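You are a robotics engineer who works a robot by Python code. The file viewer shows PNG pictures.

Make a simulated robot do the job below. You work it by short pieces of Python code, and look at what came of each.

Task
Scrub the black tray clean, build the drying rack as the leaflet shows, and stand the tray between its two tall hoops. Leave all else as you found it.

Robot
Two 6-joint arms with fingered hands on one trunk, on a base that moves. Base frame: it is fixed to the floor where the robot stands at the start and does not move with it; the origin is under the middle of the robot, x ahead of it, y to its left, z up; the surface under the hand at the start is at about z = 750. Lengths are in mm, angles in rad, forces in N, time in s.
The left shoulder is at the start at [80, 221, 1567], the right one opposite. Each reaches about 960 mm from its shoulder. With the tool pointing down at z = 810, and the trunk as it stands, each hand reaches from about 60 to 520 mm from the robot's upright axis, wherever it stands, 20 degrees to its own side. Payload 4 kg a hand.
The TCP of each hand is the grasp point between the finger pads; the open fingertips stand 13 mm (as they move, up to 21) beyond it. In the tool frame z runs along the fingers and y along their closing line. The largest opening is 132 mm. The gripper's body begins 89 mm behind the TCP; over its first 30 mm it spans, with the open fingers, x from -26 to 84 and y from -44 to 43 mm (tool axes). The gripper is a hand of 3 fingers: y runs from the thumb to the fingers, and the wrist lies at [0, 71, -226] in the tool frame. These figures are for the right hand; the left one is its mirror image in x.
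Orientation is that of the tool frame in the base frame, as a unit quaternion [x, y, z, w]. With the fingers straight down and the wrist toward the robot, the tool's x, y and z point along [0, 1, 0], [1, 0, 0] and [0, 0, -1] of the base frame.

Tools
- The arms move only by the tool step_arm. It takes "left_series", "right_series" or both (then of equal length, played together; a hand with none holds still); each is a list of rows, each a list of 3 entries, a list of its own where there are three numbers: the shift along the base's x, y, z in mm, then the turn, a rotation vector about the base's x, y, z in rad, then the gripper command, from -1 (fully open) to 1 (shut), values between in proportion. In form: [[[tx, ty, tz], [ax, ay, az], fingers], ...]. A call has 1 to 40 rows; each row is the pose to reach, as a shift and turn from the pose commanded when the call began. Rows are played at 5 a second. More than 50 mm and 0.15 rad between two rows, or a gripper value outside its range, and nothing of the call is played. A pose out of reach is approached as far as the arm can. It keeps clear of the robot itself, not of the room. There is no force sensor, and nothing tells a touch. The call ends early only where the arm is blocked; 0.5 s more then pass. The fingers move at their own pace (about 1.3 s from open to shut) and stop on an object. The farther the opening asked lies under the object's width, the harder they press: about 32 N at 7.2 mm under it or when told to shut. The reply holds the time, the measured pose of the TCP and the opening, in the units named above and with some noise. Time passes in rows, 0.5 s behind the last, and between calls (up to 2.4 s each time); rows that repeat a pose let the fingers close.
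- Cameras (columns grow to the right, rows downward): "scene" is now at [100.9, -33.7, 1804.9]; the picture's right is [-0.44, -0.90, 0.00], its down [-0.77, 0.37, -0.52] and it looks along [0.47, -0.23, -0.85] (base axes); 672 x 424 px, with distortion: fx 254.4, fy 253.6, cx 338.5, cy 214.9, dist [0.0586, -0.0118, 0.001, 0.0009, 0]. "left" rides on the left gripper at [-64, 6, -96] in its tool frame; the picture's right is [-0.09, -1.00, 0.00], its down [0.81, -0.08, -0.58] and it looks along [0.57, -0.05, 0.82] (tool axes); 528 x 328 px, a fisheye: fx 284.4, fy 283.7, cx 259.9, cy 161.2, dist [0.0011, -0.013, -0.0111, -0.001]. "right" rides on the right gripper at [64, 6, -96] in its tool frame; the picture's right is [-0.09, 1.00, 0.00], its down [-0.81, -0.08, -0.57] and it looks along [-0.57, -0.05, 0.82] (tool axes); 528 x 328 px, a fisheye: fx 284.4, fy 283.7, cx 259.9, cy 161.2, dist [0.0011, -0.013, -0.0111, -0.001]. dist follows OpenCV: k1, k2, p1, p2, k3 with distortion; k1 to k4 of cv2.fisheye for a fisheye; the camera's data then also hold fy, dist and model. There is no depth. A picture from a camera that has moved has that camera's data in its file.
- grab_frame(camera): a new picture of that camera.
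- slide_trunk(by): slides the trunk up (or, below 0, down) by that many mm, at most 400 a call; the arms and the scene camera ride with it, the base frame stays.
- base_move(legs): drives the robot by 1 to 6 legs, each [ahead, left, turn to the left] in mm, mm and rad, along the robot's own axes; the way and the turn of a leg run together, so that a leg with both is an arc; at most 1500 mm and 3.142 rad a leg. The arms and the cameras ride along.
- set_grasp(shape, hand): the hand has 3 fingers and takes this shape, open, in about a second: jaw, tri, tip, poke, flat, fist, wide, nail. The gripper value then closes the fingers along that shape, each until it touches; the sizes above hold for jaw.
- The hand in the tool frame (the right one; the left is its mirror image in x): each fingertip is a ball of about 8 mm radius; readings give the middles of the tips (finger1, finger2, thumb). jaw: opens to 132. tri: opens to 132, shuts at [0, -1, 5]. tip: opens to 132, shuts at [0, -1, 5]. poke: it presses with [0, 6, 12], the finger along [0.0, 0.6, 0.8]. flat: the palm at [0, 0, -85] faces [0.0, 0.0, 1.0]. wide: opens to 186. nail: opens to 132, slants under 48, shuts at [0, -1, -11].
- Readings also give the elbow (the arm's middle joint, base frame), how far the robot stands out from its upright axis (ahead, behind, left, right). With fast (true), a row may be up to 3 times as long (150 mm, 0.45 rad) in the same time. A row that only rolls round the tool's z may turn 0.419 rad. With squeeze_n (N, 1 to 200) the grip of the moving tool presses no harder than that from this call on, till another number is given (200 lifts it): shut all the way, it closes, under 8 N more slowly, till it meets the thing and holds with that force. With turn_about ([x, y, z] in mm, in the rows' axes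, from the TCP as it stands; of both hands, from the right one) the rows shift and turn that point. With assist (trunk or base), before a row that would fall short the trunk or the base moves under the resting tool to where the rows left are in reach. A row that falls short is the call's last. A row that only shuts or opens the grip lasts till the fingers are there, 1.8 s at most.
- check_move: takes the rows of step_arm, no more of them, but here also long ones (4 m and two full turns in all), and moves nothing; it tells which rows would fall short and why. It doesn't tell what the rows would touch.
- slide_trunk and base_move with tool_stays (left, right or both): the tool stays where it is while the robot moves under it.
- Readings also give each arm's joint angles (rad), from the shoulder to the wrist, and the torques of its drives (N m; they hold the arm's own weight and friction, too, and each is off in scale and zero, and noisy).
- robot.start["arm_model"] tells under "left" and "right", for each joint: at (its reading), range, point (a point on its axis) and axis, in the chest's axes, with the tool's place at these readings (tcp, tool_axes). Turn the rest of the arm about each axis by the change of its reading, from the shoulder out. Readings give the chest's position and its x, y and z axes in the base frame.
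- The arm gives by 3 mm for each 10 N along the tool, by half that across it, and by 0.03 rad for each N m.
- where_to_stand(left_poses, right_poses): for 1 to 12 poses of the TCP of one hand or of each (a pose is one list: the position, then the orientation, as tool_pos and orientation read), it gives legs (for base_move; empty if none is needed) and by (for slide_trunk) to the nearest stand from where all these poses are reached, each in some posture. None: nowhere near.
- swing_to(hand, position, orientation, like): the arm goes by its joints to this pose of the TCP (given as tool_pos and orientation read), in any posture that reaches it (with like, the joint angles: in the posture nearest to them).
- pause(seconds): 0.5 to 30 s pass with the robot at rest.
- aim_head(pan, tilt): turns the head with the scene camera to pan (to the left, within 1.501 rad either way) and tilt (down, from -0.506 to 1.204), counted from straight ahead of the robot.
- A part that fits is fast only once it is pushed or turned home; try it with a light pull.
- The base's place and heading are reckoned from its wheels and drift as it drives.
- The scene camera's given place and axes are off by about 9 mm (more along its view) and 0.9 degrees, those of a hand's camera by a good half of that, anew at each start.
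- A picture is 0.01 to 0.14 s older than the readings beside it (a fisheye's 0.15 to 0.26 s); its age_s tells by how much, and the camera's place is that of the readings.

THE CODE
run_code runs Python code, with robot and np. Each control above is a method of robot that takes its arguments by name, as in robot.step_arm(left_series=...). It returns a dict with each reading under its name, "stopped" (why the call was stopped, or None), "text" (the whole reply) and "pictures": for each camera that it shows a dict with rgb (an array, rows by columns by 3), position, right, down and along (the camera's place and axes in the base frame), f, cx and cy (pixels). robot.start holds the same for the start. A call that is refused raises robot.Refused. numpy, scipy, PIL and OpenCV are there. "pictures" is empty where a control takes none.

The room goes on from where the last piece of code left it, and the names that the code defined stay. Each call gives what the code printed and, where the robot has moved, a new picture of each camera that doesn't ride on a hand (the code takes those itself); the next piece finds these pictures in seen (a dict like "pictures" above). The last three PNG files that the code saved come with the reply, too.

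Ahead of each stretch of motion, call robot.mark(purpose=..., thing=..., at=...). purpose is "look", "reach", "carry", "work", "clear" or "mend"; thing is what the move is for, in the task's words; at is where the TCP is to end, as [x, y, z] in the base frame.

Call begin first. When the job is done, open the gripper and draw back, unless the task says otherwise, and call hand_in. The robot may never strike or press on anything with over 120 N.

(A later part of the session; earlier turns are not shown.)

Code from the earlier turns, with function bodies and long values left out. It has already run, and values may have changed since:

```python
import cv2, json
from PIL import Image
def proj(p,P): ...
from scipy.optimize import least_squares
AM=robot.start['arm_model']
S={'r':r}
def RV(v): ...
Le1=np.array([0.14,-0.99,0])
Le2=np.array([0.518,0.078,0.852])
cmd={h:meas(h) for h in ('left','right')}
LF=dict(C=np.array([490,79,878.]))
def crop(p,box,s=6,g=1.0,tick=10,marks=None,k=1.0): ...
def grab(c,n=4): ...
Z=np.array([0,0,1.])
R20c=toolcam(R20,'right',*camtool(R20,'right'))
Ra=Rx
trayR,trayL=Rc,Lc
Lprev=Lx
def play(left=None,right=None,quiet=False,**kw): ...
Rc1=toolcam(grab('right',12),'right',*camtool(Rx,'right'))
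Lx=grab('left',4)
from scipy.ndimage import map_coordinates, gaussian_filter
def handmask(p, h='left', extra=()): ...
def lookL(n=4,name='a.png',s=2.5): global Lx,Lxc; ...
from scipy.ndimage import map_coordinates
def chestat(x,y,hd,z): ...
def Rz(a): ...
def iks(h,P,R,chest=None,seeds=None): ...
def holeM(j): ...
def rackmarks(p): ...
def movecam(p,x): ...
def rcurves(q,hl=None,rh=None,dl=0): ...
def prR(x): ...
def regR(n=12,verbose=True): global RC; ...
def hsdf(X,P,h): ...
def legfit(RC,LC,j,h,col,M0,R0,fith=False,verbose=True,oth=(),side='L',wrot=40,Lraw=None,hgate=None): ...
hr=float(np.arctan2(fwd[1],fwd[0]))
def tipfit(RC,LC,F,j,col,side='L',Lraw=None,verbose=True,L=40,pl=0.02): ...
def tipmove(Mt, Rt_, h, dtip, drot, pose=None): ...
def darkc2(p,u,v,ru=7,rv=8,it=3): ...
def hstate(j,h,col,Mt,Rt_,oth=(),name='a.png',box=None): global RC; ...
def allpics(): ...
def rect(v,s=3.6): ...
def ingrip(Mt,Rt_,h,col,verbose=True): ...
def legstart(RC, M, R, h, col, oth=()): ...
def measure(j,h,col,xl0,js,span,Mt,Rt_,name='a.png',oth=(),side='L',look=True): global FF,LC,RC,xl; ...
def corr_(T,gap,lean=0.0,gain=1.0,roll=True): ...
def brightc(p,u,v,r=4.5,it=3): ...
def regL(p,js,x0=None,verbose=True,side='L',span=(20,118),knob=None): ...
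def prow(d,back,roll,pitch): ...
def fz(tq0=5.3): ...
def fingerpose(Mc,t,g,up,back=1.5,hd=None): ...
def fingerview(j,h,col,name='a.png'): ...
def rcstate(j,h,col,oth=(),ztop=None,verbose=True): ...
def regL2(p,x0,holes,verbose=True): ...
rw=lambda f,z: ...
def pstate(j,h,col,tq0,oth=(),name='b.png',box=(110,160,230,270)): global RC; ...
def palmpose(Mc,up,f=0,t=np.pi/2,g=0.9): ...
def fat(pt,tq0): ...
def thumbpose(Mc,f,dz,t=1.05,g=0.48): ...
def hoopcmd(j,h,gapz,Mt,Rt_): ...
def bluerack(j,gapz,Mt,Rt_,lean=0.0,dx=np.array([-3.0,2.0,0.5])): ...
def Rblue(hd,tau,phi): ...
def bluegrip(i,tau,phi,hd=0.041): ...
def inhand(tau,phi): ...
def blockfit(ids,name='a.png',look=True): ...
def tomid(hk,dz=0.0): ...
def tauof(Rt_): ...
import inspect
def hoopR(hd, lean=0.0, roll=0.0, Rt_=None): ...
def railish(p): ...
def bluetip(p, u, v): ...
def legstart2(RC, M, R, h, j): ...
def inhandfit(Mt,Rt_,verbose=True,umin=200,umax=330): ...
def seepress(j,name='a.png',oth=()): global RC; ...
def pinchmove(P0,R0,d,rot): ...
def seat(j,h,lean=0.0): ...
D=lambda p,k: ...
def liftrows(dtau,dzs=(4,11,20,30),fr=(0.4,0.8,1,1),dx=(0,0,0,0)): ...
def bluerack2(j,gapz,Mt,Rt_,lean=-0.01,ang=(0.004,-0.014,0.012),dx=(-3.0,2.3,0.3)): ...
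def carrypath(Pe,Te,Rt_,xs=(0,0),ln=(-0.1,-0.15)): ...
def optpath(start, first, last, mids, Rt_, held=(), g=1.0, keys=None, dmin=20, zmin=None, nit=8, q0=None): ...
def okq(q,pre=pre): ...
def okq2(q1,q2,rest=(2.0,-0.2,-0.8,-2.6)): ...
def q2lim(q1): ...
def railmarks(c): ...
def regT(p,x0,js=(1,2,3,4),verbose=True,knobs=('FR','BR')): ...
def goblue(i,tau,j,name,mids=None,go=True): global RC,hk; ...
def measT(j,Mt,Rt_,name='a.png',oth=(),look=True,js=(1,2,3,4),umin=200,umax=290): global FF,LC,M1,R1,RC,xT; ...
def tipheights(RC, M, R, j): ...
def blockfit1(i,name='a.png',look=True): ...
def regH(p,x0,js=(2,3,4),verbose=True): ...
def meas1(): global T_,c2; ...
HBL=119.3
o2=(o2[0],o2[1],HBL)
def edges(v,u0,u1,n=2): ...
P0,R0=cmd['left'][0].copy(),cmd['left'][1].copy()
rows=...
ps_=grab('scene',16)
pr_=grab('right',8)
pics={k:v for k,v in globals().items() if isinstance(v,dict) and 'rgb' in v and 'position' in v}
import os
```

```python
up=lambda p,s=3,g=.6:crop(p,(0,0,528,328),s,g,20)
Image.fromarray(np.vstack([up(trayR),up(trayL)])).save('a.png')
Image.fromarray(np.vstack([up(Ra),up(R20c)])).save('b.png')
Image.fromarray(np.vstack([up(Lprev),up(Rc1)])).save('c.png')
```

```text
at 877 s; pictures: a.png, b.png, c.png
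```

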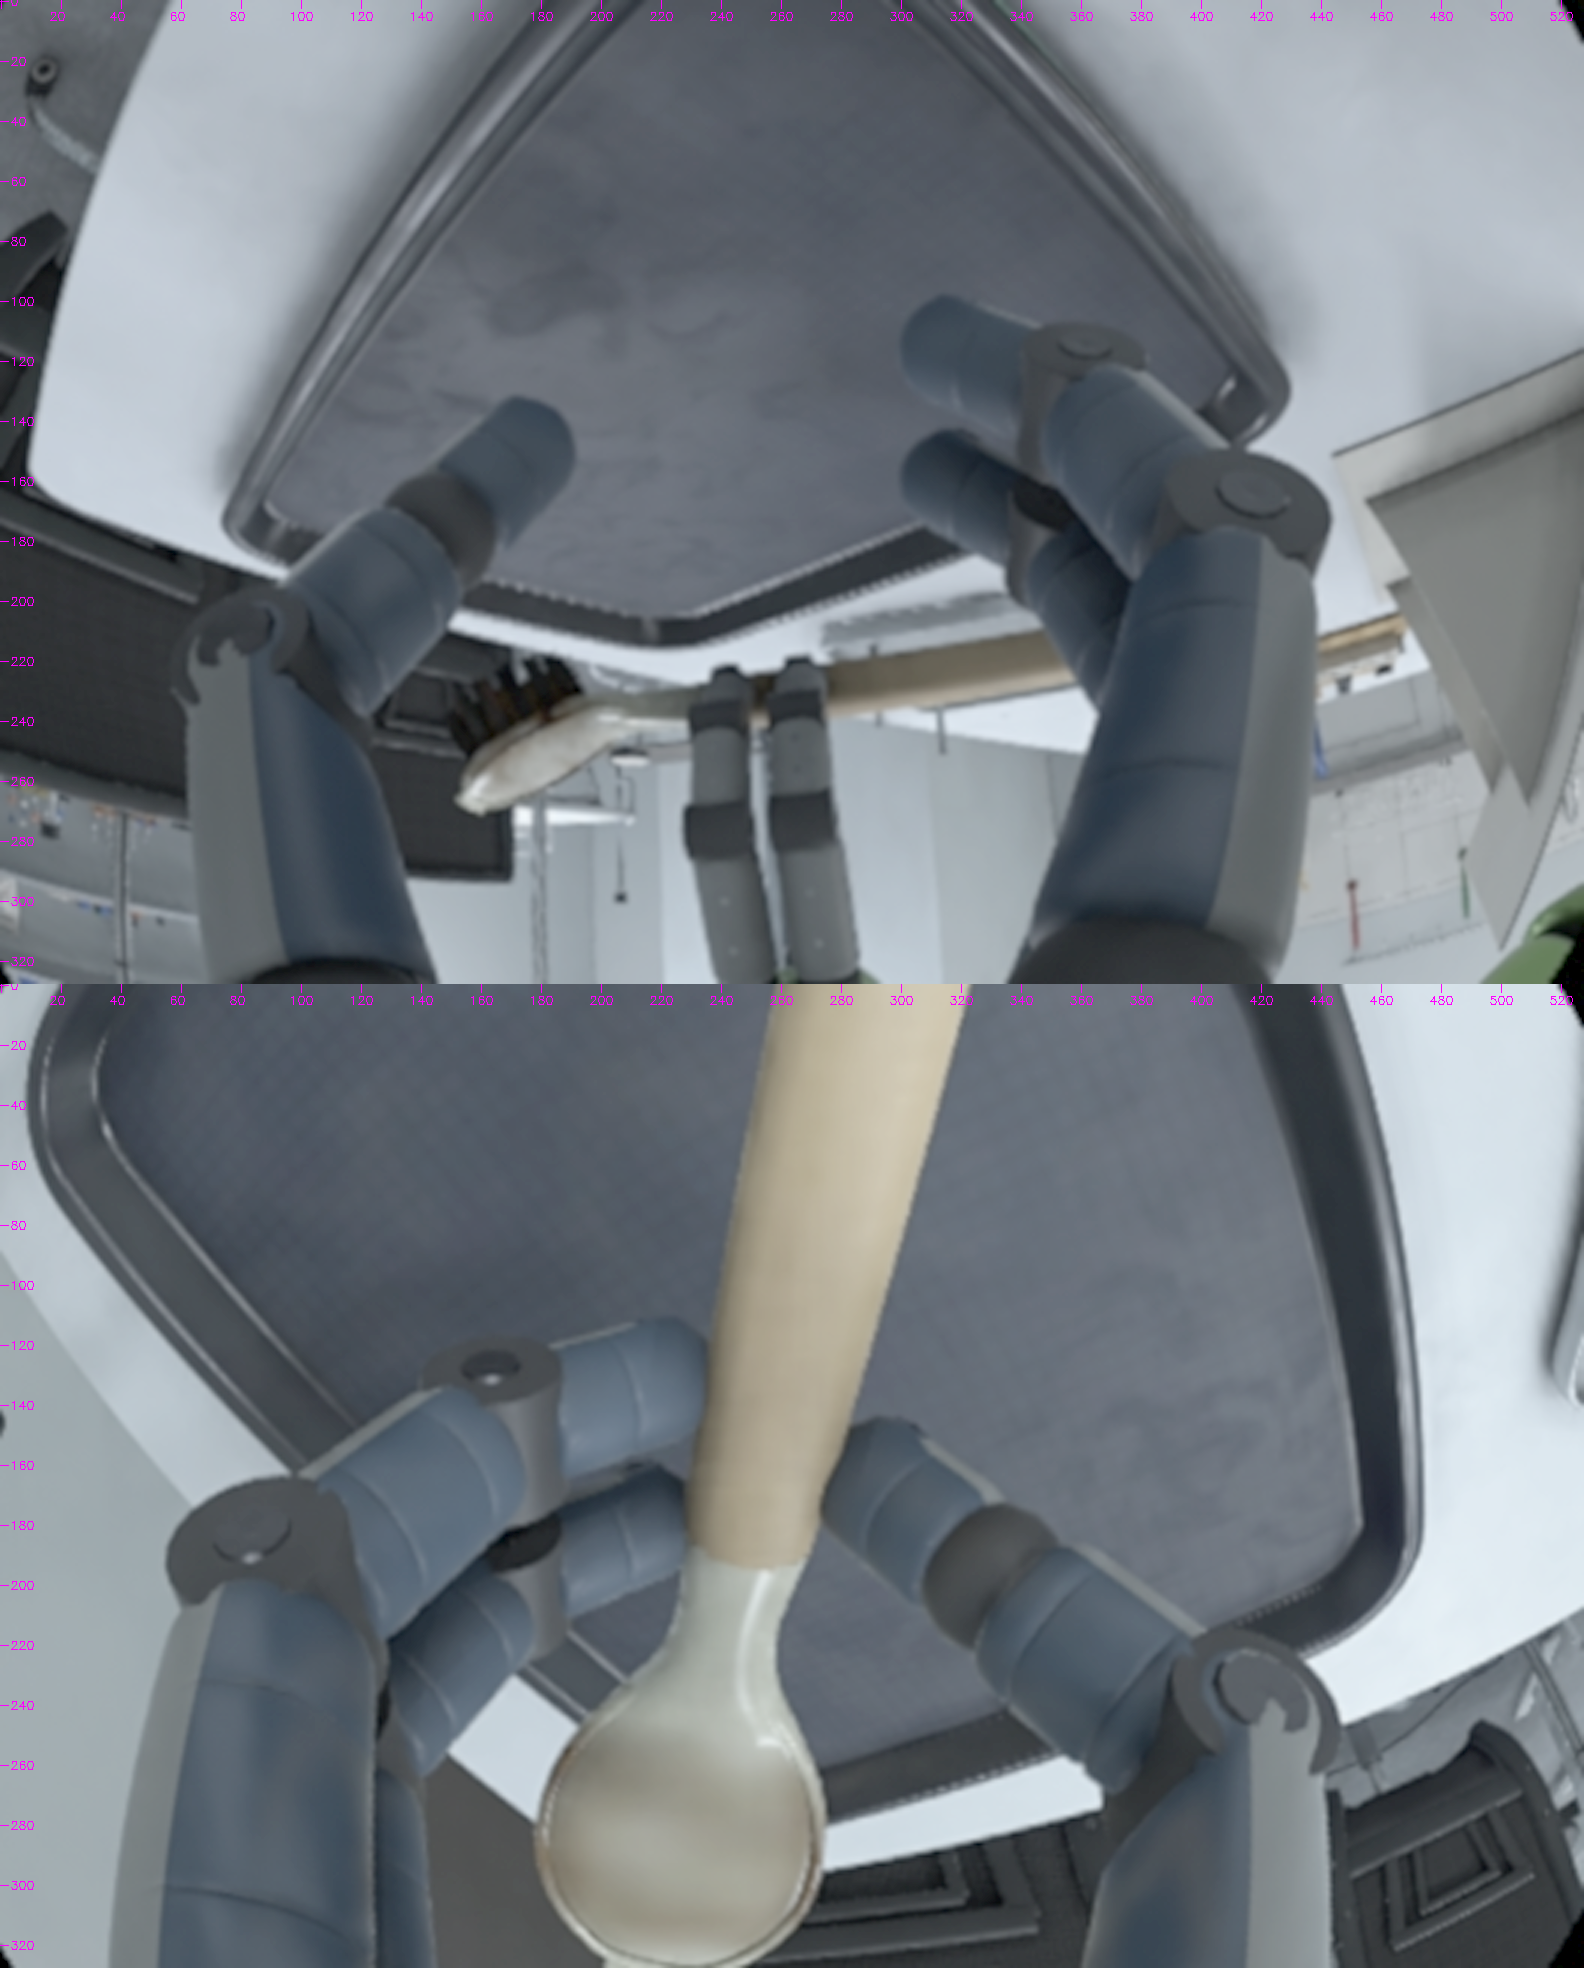

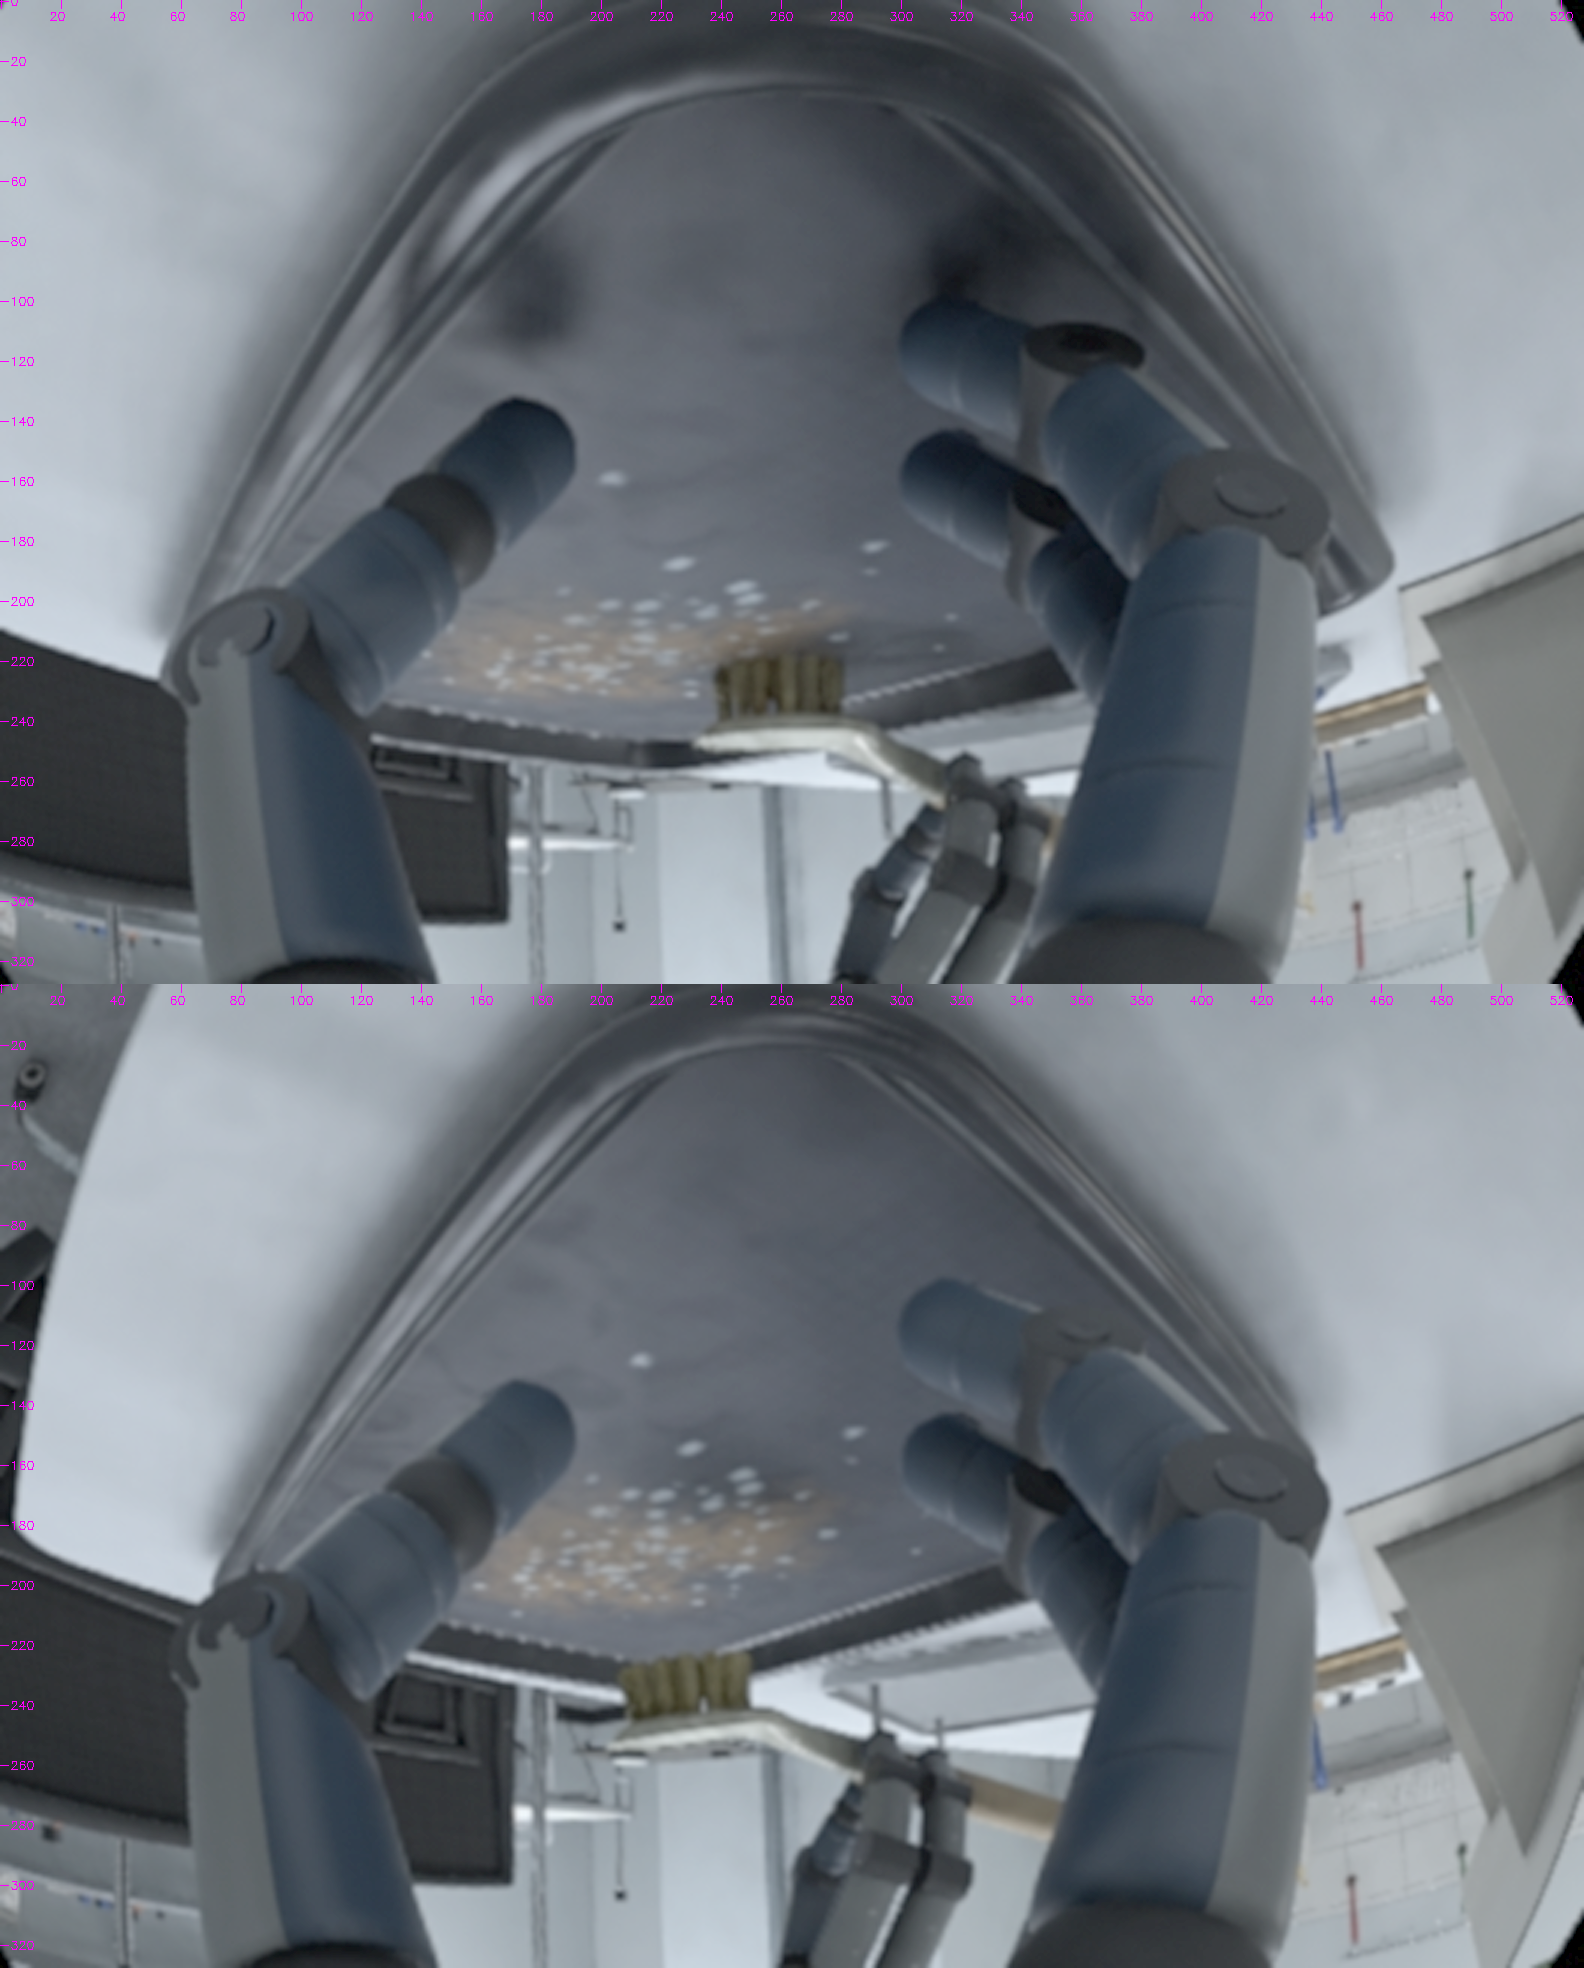

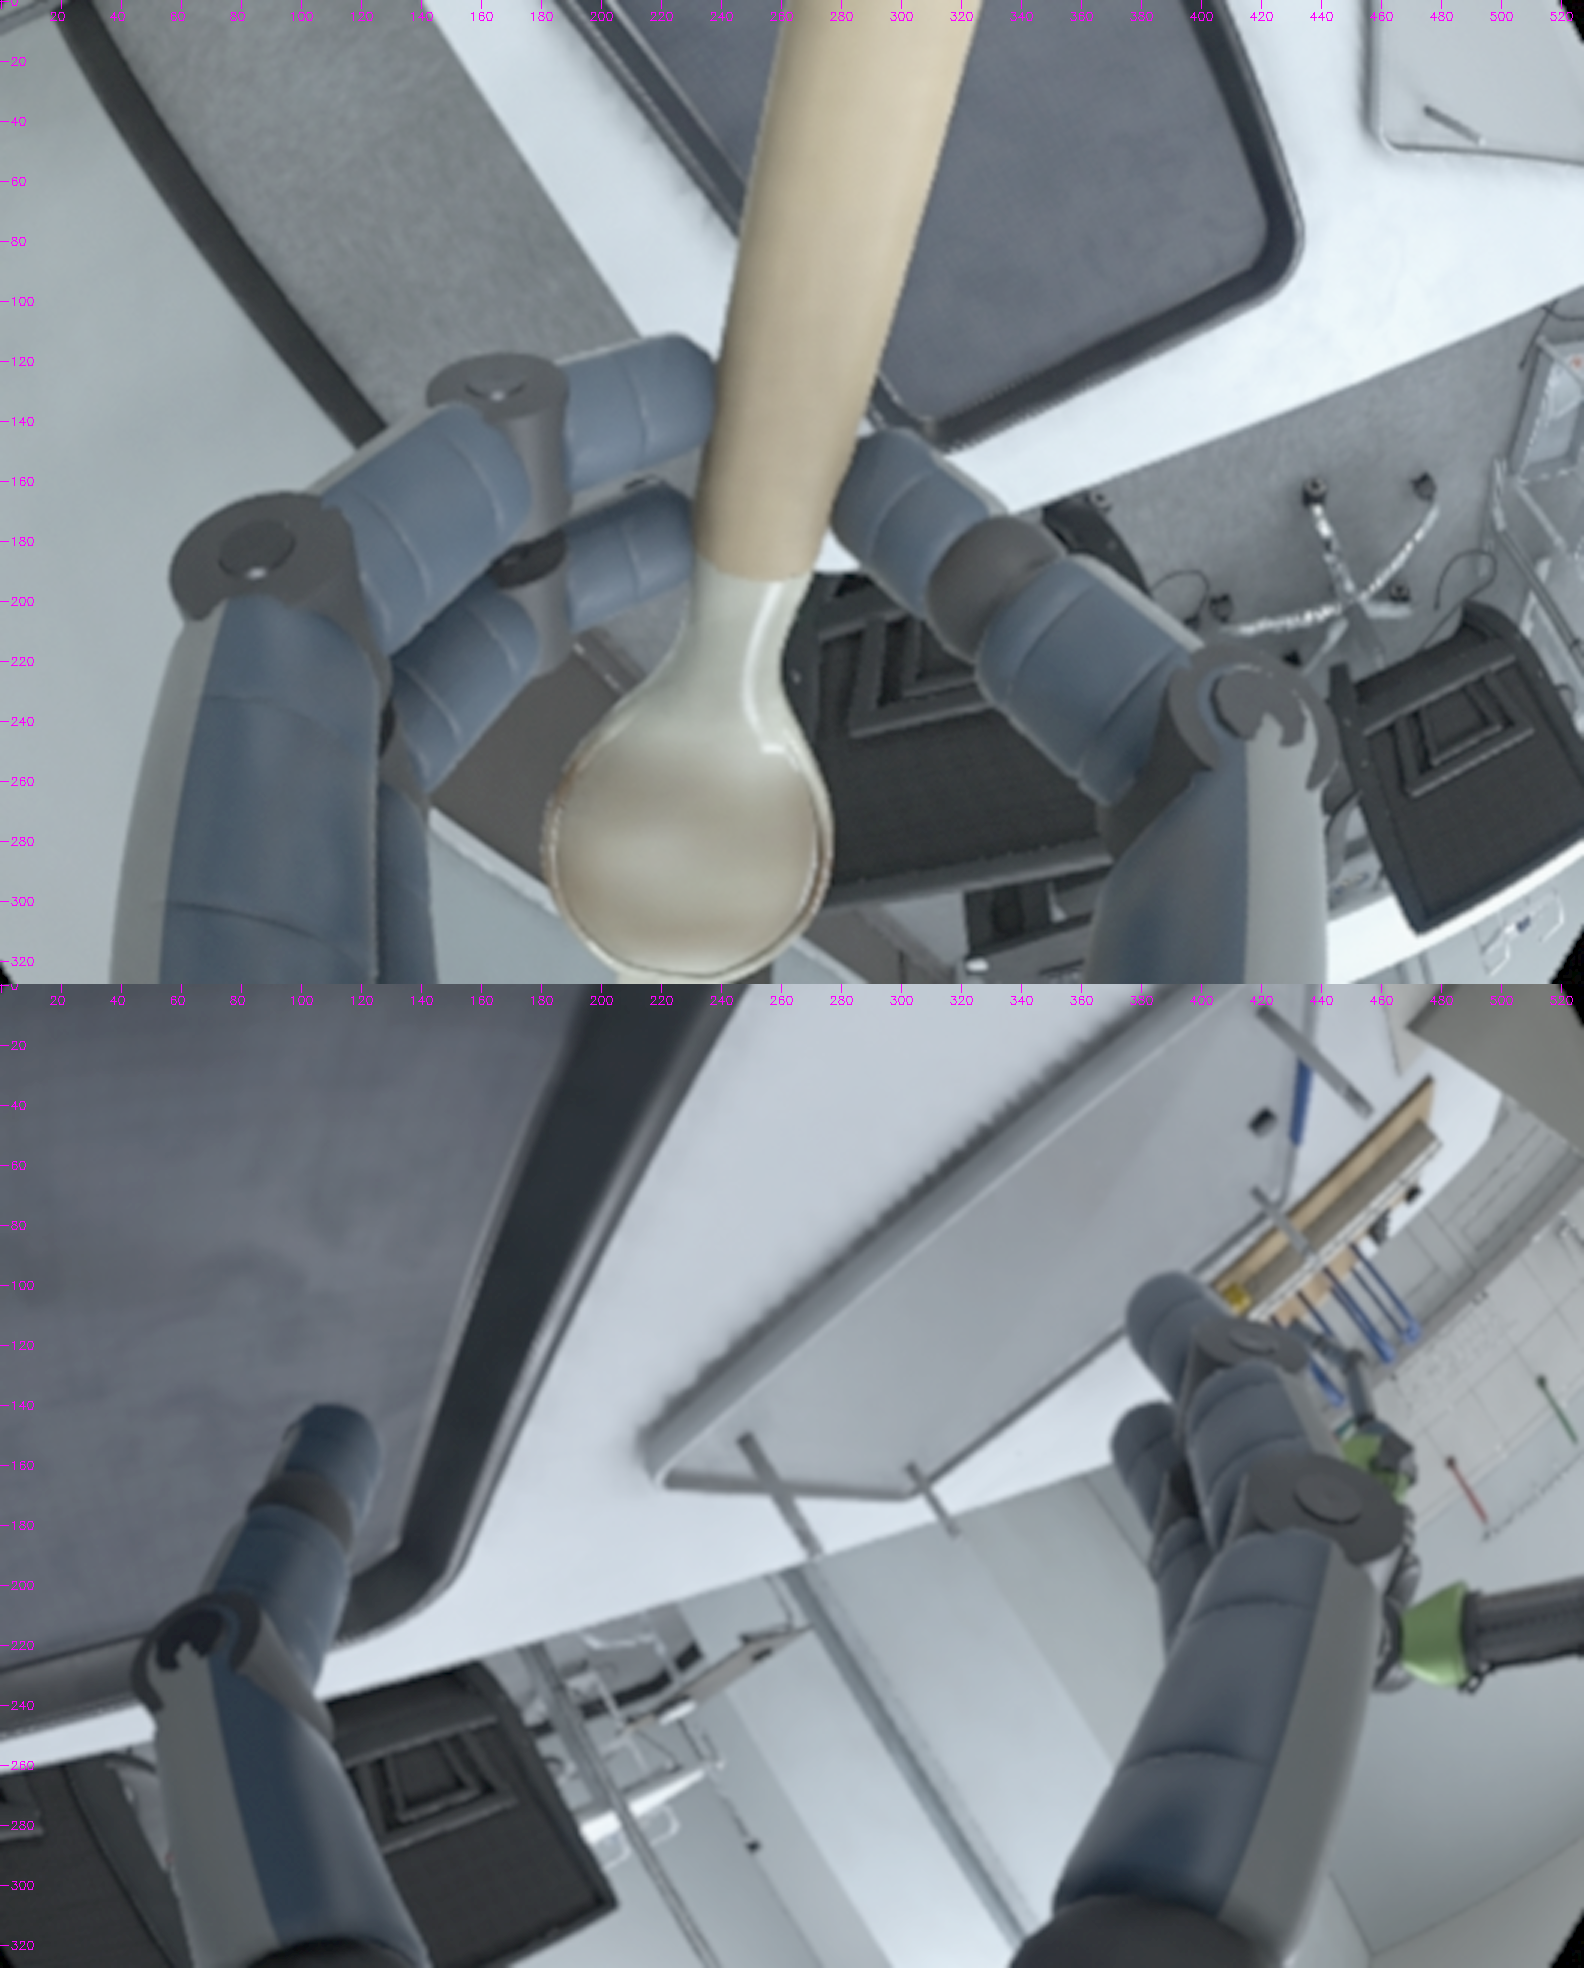

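```python
def rrect(A,Bw,rc,n=(50,34,10)):
    P=[];N=[]
    for k,(sx,sy) in enumerate(((1,1),(-1,1),(-1,-1),(1,-1))):
        a=np.linspace(0,np.pi/2,n[2]+2)[1:-1]+k*np.pi/2; nn=np.c_[np.cos(a),np.sin(a)]; P.append(np.array([sx*(A-rc),sy*(Bw-rc)])+rc*nn); N.append(nn)
        if k%2==0: t=np.linspace(1,-1,n[0])*sx*(A-rc); P.append(np.c_[t,np.full(n[0],sy*Bw)]); N.append(np.tile([0,sy],(n[0],1)))
        else: t=np.linspace(1,-1,n[1])*sy*(Bw-rc); P.append(np.c_[np.full(n[1],sx*A),t]); N.append(np.tile([sx,0],(n[1],1)))
    P=np.vstack(P); N=np.vstack(N); return np.c_[P,np.zeros(len(P))],np.c_[N,np.zeros(len(N))]
def traycurves(x,p):
    cx,cy,hd,A,Bw,rc,z1,rb,d,z0=x[:10]; P,N=rrect(A,Bw,rc); Q=Rz(hd); P=P@Q.T+[cx,cy,0]; N=N@Q.T; C=P+Z*z1; T=np.cross(Z,N)
    v=C-p['position']; n=np.cross(T,v); n/=np.linalg.norm(n,axis=1)[:,None]; vh=(v*N).sum(1)   # vh>0: seen from inside
    s=np.where(vh>0,np.sign(n@Z+1e-9*(n*N).sum(1)),np.sign((n*N).sum(1))); s=np.sign((n*N).sum(1))
    return C+rb*n*s[:,None],P-N*d+Z*z0,vh/np.linalg.norm(v-T*(v*T).sum(1)[:,None],axis=1)
xt=np.array([885,-320,0.2,212,147,35,770,3,12,756.])
views=[trayR,trayL,Lprev,Rc1]
def drawt(x,name,views=views):
    ims=[]
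    for p in views:
        o,f_,vh=traycurves(x,p); ims.append(crop(p,(0,0,528,328),1.85,.6,0,list(proj(p,o))+list(proj(p,f_))))
    Image.fromarray(np.vstack([np.hstack(ims[:2]),np.hstack(ims[2:])])).save(name)
drawt(xt,'a.png')
```

```text
at 877 s; pictures: a.png
```

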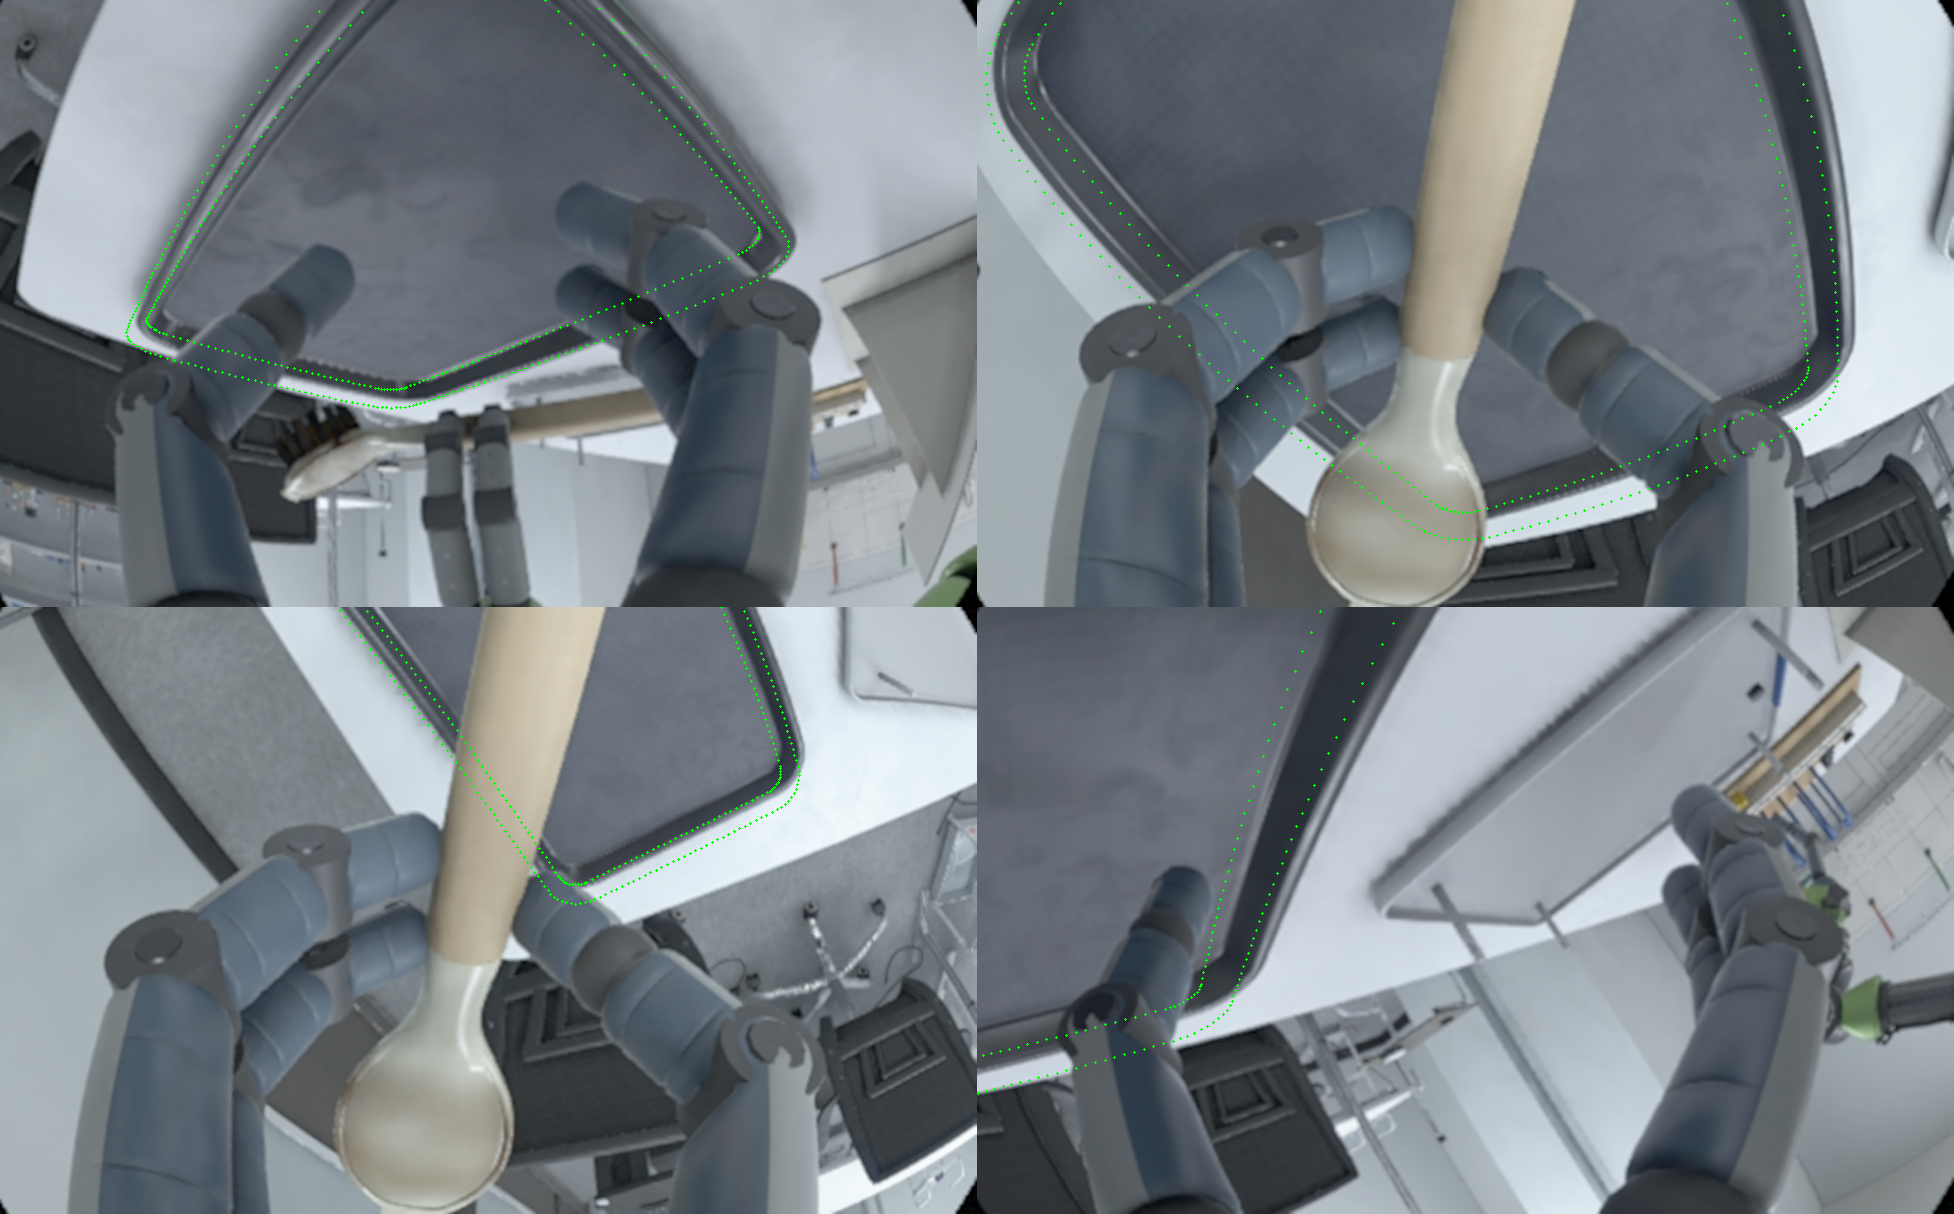

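```python
def polsnap(p,uv,n,w,pol,test):
    g=gaussian_filter(p['rgb'].astype(float).mean(2),0.6); s=np.arange(-w,w+.01,.1); pts=uv[:,None]+s[None,:,None]*n[:,None]
    v=map_coordinates(g,[pts[...,1],pts[...,0]],order=1,mode='nearest'); G=np.gradient(v,axis=1)*pol*10*np.exp(-(s/(2*w))**2); i=G.argmax(1); e=uv+s[i][:,None]*n
    f=lambda d:map_coordinates(g,[(e+n*d)[:,1],(e+n*d)[:,0]],order=1,mode='nearest'); H,W=g.shape
    ok=(e[:,0]>3)&(e[:,0]<W-4)&(e[:,1]>3)&(e[:,1]<H-4)&(i>0)&(i<len(s)-1)&test(f(-2.5),f(2.5),G.max(1)); return e,ok
def fittray(x,views,masks,ws=(14,8,4,2.5),free=None,verbose=True,campr=(2.5,0.004),wx=None):
    x0=np.r_[x[:10],np.zeros(6*len(views))]; x=x0.copy(); wx=np.array([.01,.01,1,.01,.01,.05,.05,1.0,.05,.5]) if wx is None else np.array(wx)
    cam=lambda x,k:movecam(views[k],x[10+6*k:16+6*k])
    for w in ws:
        obs=[]
        for k,p in enumerate(views):
            c=cam(x,k); o,f_,vh=traycurves(x,c); ctr=np.r_[x[:2],0]
            for ci,C in enumerate((o,f_)):
                uv=proj(c,C); t=np.roll(uv,-1,0)-np.roll(uv,1,0); t/=np.linalg.norm(t,axis=1)[:,None]; n=np.c_[t[:,1],-t[:,0]]; out=proj(c,C+0.01*(C-ctr-Z*C[:,2:3]))-uv; n*=np.sign((n*out).sum(1))[:,None]
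                if ci==0: e,ok=polsnap(c,uv,n,w,1,lambda a,b,g:(a<100)&(b>125)&(g>10))
                elif w<=4: e,ok=polsnap(c,uv,n,w,-1,lambda a,b,g:(a<100)&(a>b+8)&(g>3)); ok&=vh>0.25
                else: continue
                i=np.round(e).astype(int); ok&=~masks[k][i[:,1].clip(0,masks[k].shape[0]-1),i[:,0].clip(0,masks[k].shape[1]-1)]; obs.append((k,ci,e[ok],n[ok],ok))
        def f(x):
            cs=[cam(x,k) for k in range(len(views))]; cv=[traycurves(x,c) for c in cs]
            return np.r_[np.concatenate([((proj(cs[k],cv[k][ci][ok])-e)*n).sum(1) for k,ci,e,n,ok in obs if ok.any()]),(x[:10]-x0[:10])*wx,(x[10:].reshape(-1,6)/np.repeat(campr,3)).ravel()*2]
        s=least_squares(f,x,loss='soft_l1',f_scale=0.4,x_scale='jac',max_nfev=30); x=s.x
    if verbose: print(np.round(x[:10],3).tolist(),'rms',round(float(np.sqrt(np.mean(s.fun**2))),2),[int(o[4].sum()) for o in obs]); print(np.round(x[10:].reshape(-1,6),3))
    return x,[cam(x,k) for k in range(len(views))]
def brushmask(p):
    m=handmask(p,'left').astype(np.uint8); cv2.fillPoly(m,[np.array([[250,0],[330,0],[275,200],[285,328],[172,328],[180,245],[222,200]])],1); return m>0
mR=handmask(trayR,'right'); mR[216:]=True
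masks=[mR,brushmask(trayL),brushmask(Lprev),handmask(Rc1,'right')]
xt2,cams=fittray(np.array([868,-312,0.2,198,147,35,770,3,12,756.]),views,masks); drawt(xt2,'a.png',cams)
```

```text
[871.769, -314.135, 0.204, 208.538, 155.191, 47.769, 767.878, 0.464, 19.471, 753.757] rms 0.51 [64, 58, 71, 61, 85, 94, 48, 32]
[[-0.55 -0.5   0.61  0.    0.   -0.  ]
 [ 0.39  2.37 -0.04 -0.01  0.    0.  ]
 [-0.32  0.48 -1.13 -0.    0.    0.  ]
 [ 0.44 -1.95  0.74  0.   -0.   -0.  ]]
at 877 s; pictures: a.png
```

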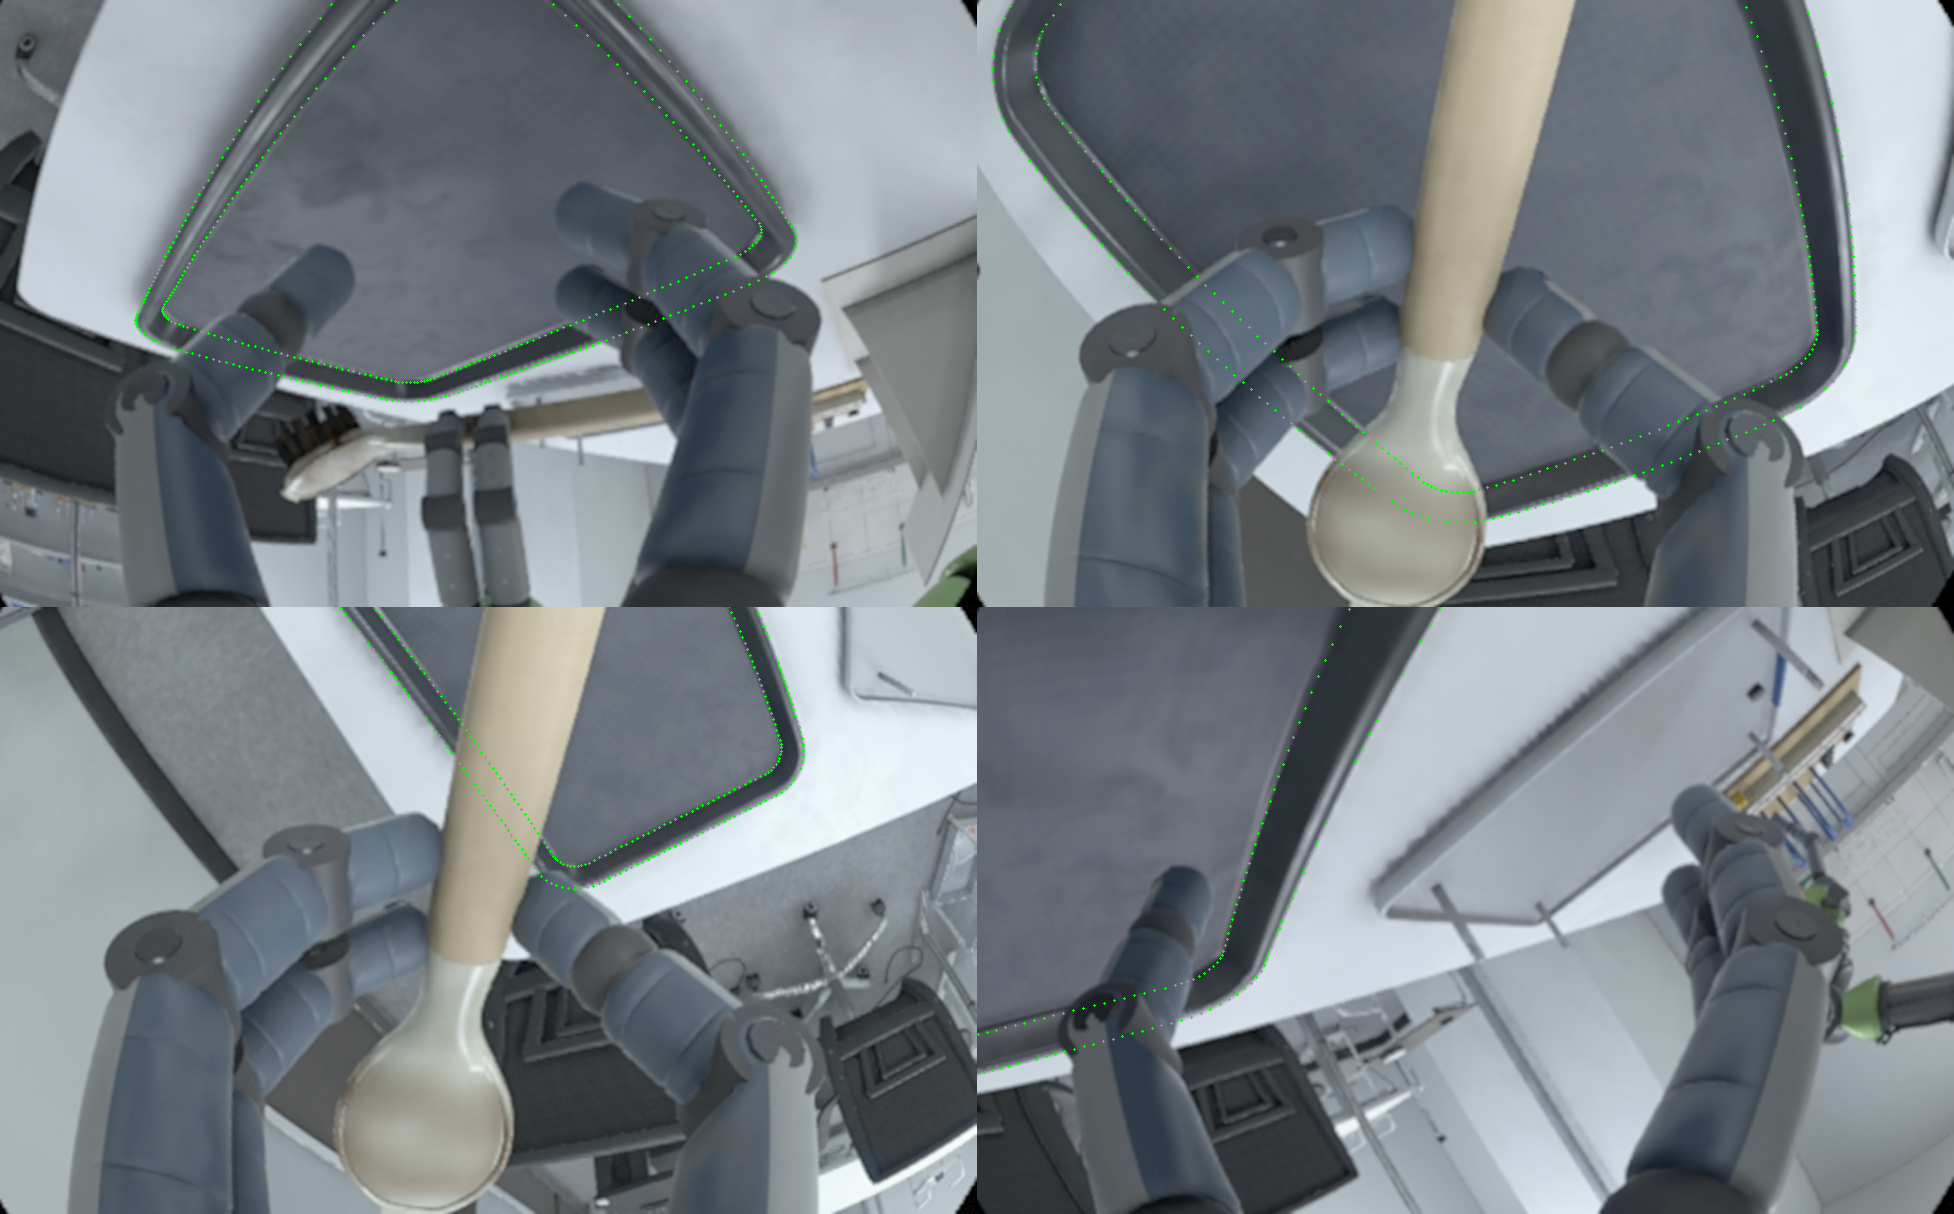

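```python
TC=np.array([871.8,-314.1,750.5]); th=0.204; TA,TB,TD=208.5,155.3,19.0
def traygrip(tilt,side=1,thumb_out=True):
    # pinch point and tool axes in the tray's frame (x long, y across, z up, origin under the middle)
    z=np.array([0,-side*np.sin(tilt),-np.cos(tilt)]); y=np.array([0,-side*np.cos(tilt),np.sin(tilt)])*(1 if thumb_out else -1); x=np.cross(y,z)
    R=np.c_[x,y,z]; return np.array([0,side*(TB-9.3),13.6])-R@np.array([0,0,4.3]),R
Gp,GR=traygrip(0.66)
def toolfor(C,Q): return C+Q@Gp,Q@GR
def raised(a,pin,hd=th):   # tray turned by a about its long axis, pinch at pin
    Q=Rz(hd)@RV([a,0,0]); return np.array(pin,float)-Q@Gp,Q
slot=0.5*(holeM(5)+holeM(6)); hs=hr-np.pi/2
keys={'G':toolfor(TC,Rz(th)),'half':toolfor(*raised(0.8,(845,-200,975))),'V':toolfor(*raised(1.57,(850,-220,1060))),'yaw':toolfor(*raised(1.57,(870,-170,1200),-0.8)),'top':toolfor(*raised(1.57,np.r_[slot[:2],1295],hs)),'seat':toolfor(*raised(1.57,np.r_[slot[:2],1105],hs))}
for dz in (0,-100):
  ch=chestat(dz=dz) if 'dz' in inspect.signature(chestat).parameters else None
  for k,(P,R) in keys.items(): print(dz,k,np.round(P),np.round(R[:,2],2),[np.round(q[[0,1,3,4,5,6]],2).tolist() for q in iks('right',P,R,ch)])
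print(AM['right']['range'])
```

```text
0 G [ 842. -169.  767.] [ 0.12 -0.6  -0.79] []
0 half [ 845. -200.  975.] [-0.03  0.14 -0.99] [[0.0, 0.26, 1.3, -2.36, 1.91, -1.9], [0.0, 0.26, 1.3, 0.78, -1.91, 1.24]]
0 V [ 850. -220. 1060.] [-0.16  0.77 -0.61] []
0 yaw [ 870. -170. 1200.] [ 0.57  0.55 -0.61] [[0.19, -0.09, 2.0, -1.65, 1.23, -1.22], [0.19, -0.09, 2.0, 1.49, -1.23, 1.92]]
0 top [ 910.   96. 1295.] [ 0.77 -0.15 -0.61] [[-1.1, 0.22, 1.93, -1.28, -1.1, -2.21], [-1.1, 0.22, 1.93, 1.86, 1.1, 0.93]]
0 seat [ 910.   96. 1105.] [ 0.77 -0.15 -0.61] [[-1.1, 0.12, 1.49, -1.59, -1.03, -1.59], [-1.1, 0.12, 1.49, 1.55, 1.03, 1.55]]
-100 G [ 842. -169.  767.] [ 0.12 -0.6  -0.79] []
-100 half [ 845. -200.  975.] [-0.03  0.14 -0.99] [[0.0, 0.26, 1.3, -2.36, 1.91, -1.9], [0.0, 0.26, 1.3, 0.78, -1.91, 1.24]]
-100 V [ 850. -220. 1060.] [-0.16  0.77 -0.61] []
-100 yaw [ 870. -170. 1200.] [ 0.57  0.55 -0.61] [[0.19, -0.09, 2.0, -1.65, 1.23, -1.22], [0.19, -0.09, 2.0, 1.49, -1.23, 1.92]]
-100 top [ 910.   96. 1295.] [ 0.77 -0.15 -0.61] [[-1.1, 0.22, 1.93, -1.28, -1.1, -2.21], [-1.1, 0.22, 1.93, 1.86, 1.1, 0.93]]
-100 seat [ 910.   96. 1105.] [ 0.77 -0.15 -0.61] [[-1.1, 0.12, 1.49, -1.59, -1.03, -1.59], [-1.1, 0.12, 1.49, 1.55, 1.03, 1.55]]
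[[-1.8675, 1.8675], [-1.15192, 2.16421], [0.0, 0.0], [0.03491, 2.56563], [-2.86234, 2.86234], [-2.00713, 2.00713], [-3.00197, 3.00197]]
at 877 s; pictures: none, as the robot has not moved
```

```python
out=[]
for k,v in pics.items():
    if 'r' not in v or v['rgb'].shape[1]!=528 or abs(v['position'][2])<200: continue
    c=np.array(v['r']['chest position'])
    for dz in (-200,-500):
        X=c+[0,0,dz]; d=X-v['position']
        if d@np.array(v['along'])/np.linalg.norm(d)>0.3:
            uv=proj(v,X)[0]
            if -60<uv[0]<590 and -60<uv[1]<390: out.append((k,dz,np.round(uv).astype(int).tolist(),int(np.linalg.norm(d))))
print(out)
print(LF,Le1,Le2); print(robot.start['text'][:1500])
p=grab('scene',8); Image.fromarray(crop(p,(0,200,672,424),2.8,.8,20)).save('a.png')
```

```text
[('Rx', -200, [443, 372], 714), ('Rx', -500, [500, 259], 538), ('Rxc', -200, [438, 371], 714), ('Rxc', -500, [494, 258], 538), ('ra', -200, [440, 370], 714), ('ra', -500, [496, 257], 537), ('RcT', -200, [440, 370], 715), ('RcT', -500, [495, 257], 538), ('rq', -200, [441, 371], 713), ('rq', -500, [497, 258], 536), ('cam_', -200, [516, 324], 727), ('cam_', -500, [555, 197], 569), ('rc0', -200, [440, 370], 715), ('rc0', -500, [495, 257], 538), ('c_', -200, [441, 372], 713), ('c_', -500, [497, 258], 536), ('rq0', -200, [440, 370], 713), ('rq0', -500, [496, 257], 537), ('rq1', -200, [440, 370], 713), ('rq1', -500, [496, 257], 537), ('rq0_', -200, [441, 371], 713), ('rq0_', -500, [497, 258], 536), ('base', -200, [440, 371], 713), ('base', -500, [495, 258], 536), ('RC', -200, [441, 372], 712), ('RC', -500, [497, 259], 535), ('pr_', -200, [443, 373], 713), ('pr_', -500, [501, 261], 536)]
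{'C': array([490.,  79., 878.])} [ 0.14 -0.99  0.  ] [0.52 0.08 0.85]
t: 0.0
left_tool_pos: [337.8, 41.3, 853.2]
left_orientation: [0.707, 0.707, -0.001, -0.001]
left_finger_gap: 132.1
left_shape: jaw
left_fingertips: [[-12.2, 73.4, 4.6], [11.6, 74.7, 5.0], [0.0, -75.3, 3.5]]
left_joint angles: [-0.503, 0.028, 0.0, 1.312, 0.34, -1.953, 0.529]
left_joint torques: [-0.18, 6.43, 0.61, 4.66, 0.27, -0.38, -0.06]
left_elbow: [121.2, 197.9, 1192.6]
right_tool_pos: [381.1, -310.2, 851.4]
right_orientation: [0.707, 0.708, 0.001, 0.0]
right_finger_gap: 131.8
right_shape: jaw
right_fingertips: [[12.3, 74.0, 5.2], [-12.6, 73.9, 6.0], [-0.5, -74.4, 3.6]]
right_joint angles: [0.236, 0.049, 0.0, 1.285, -0.166, -2.011, -0.253]
right_joint torques: [-1.38, 9.19, 0.77, 7.0, -0.23, -0.47, -0.05]
right_elbow: [133.7, -235.3, 1192.4]
trunk travel left (down, up): [-820.0, 20.0]
robot x, y, heading: [-3.8, -0.8, -0.006]
stands out: [513.0, 290.0, 317.0, 358.0]
chest position: [3.6, -0.6, 1567.1]
chest axes: [[1.0, 0.0, -0.0017], [0.0, 1.0, 0.0005], [0.0017, -0.0005, 1.0]]
head pan, tilt: [-0.45, 1.016]
at 877 s; pictures: a.png
```

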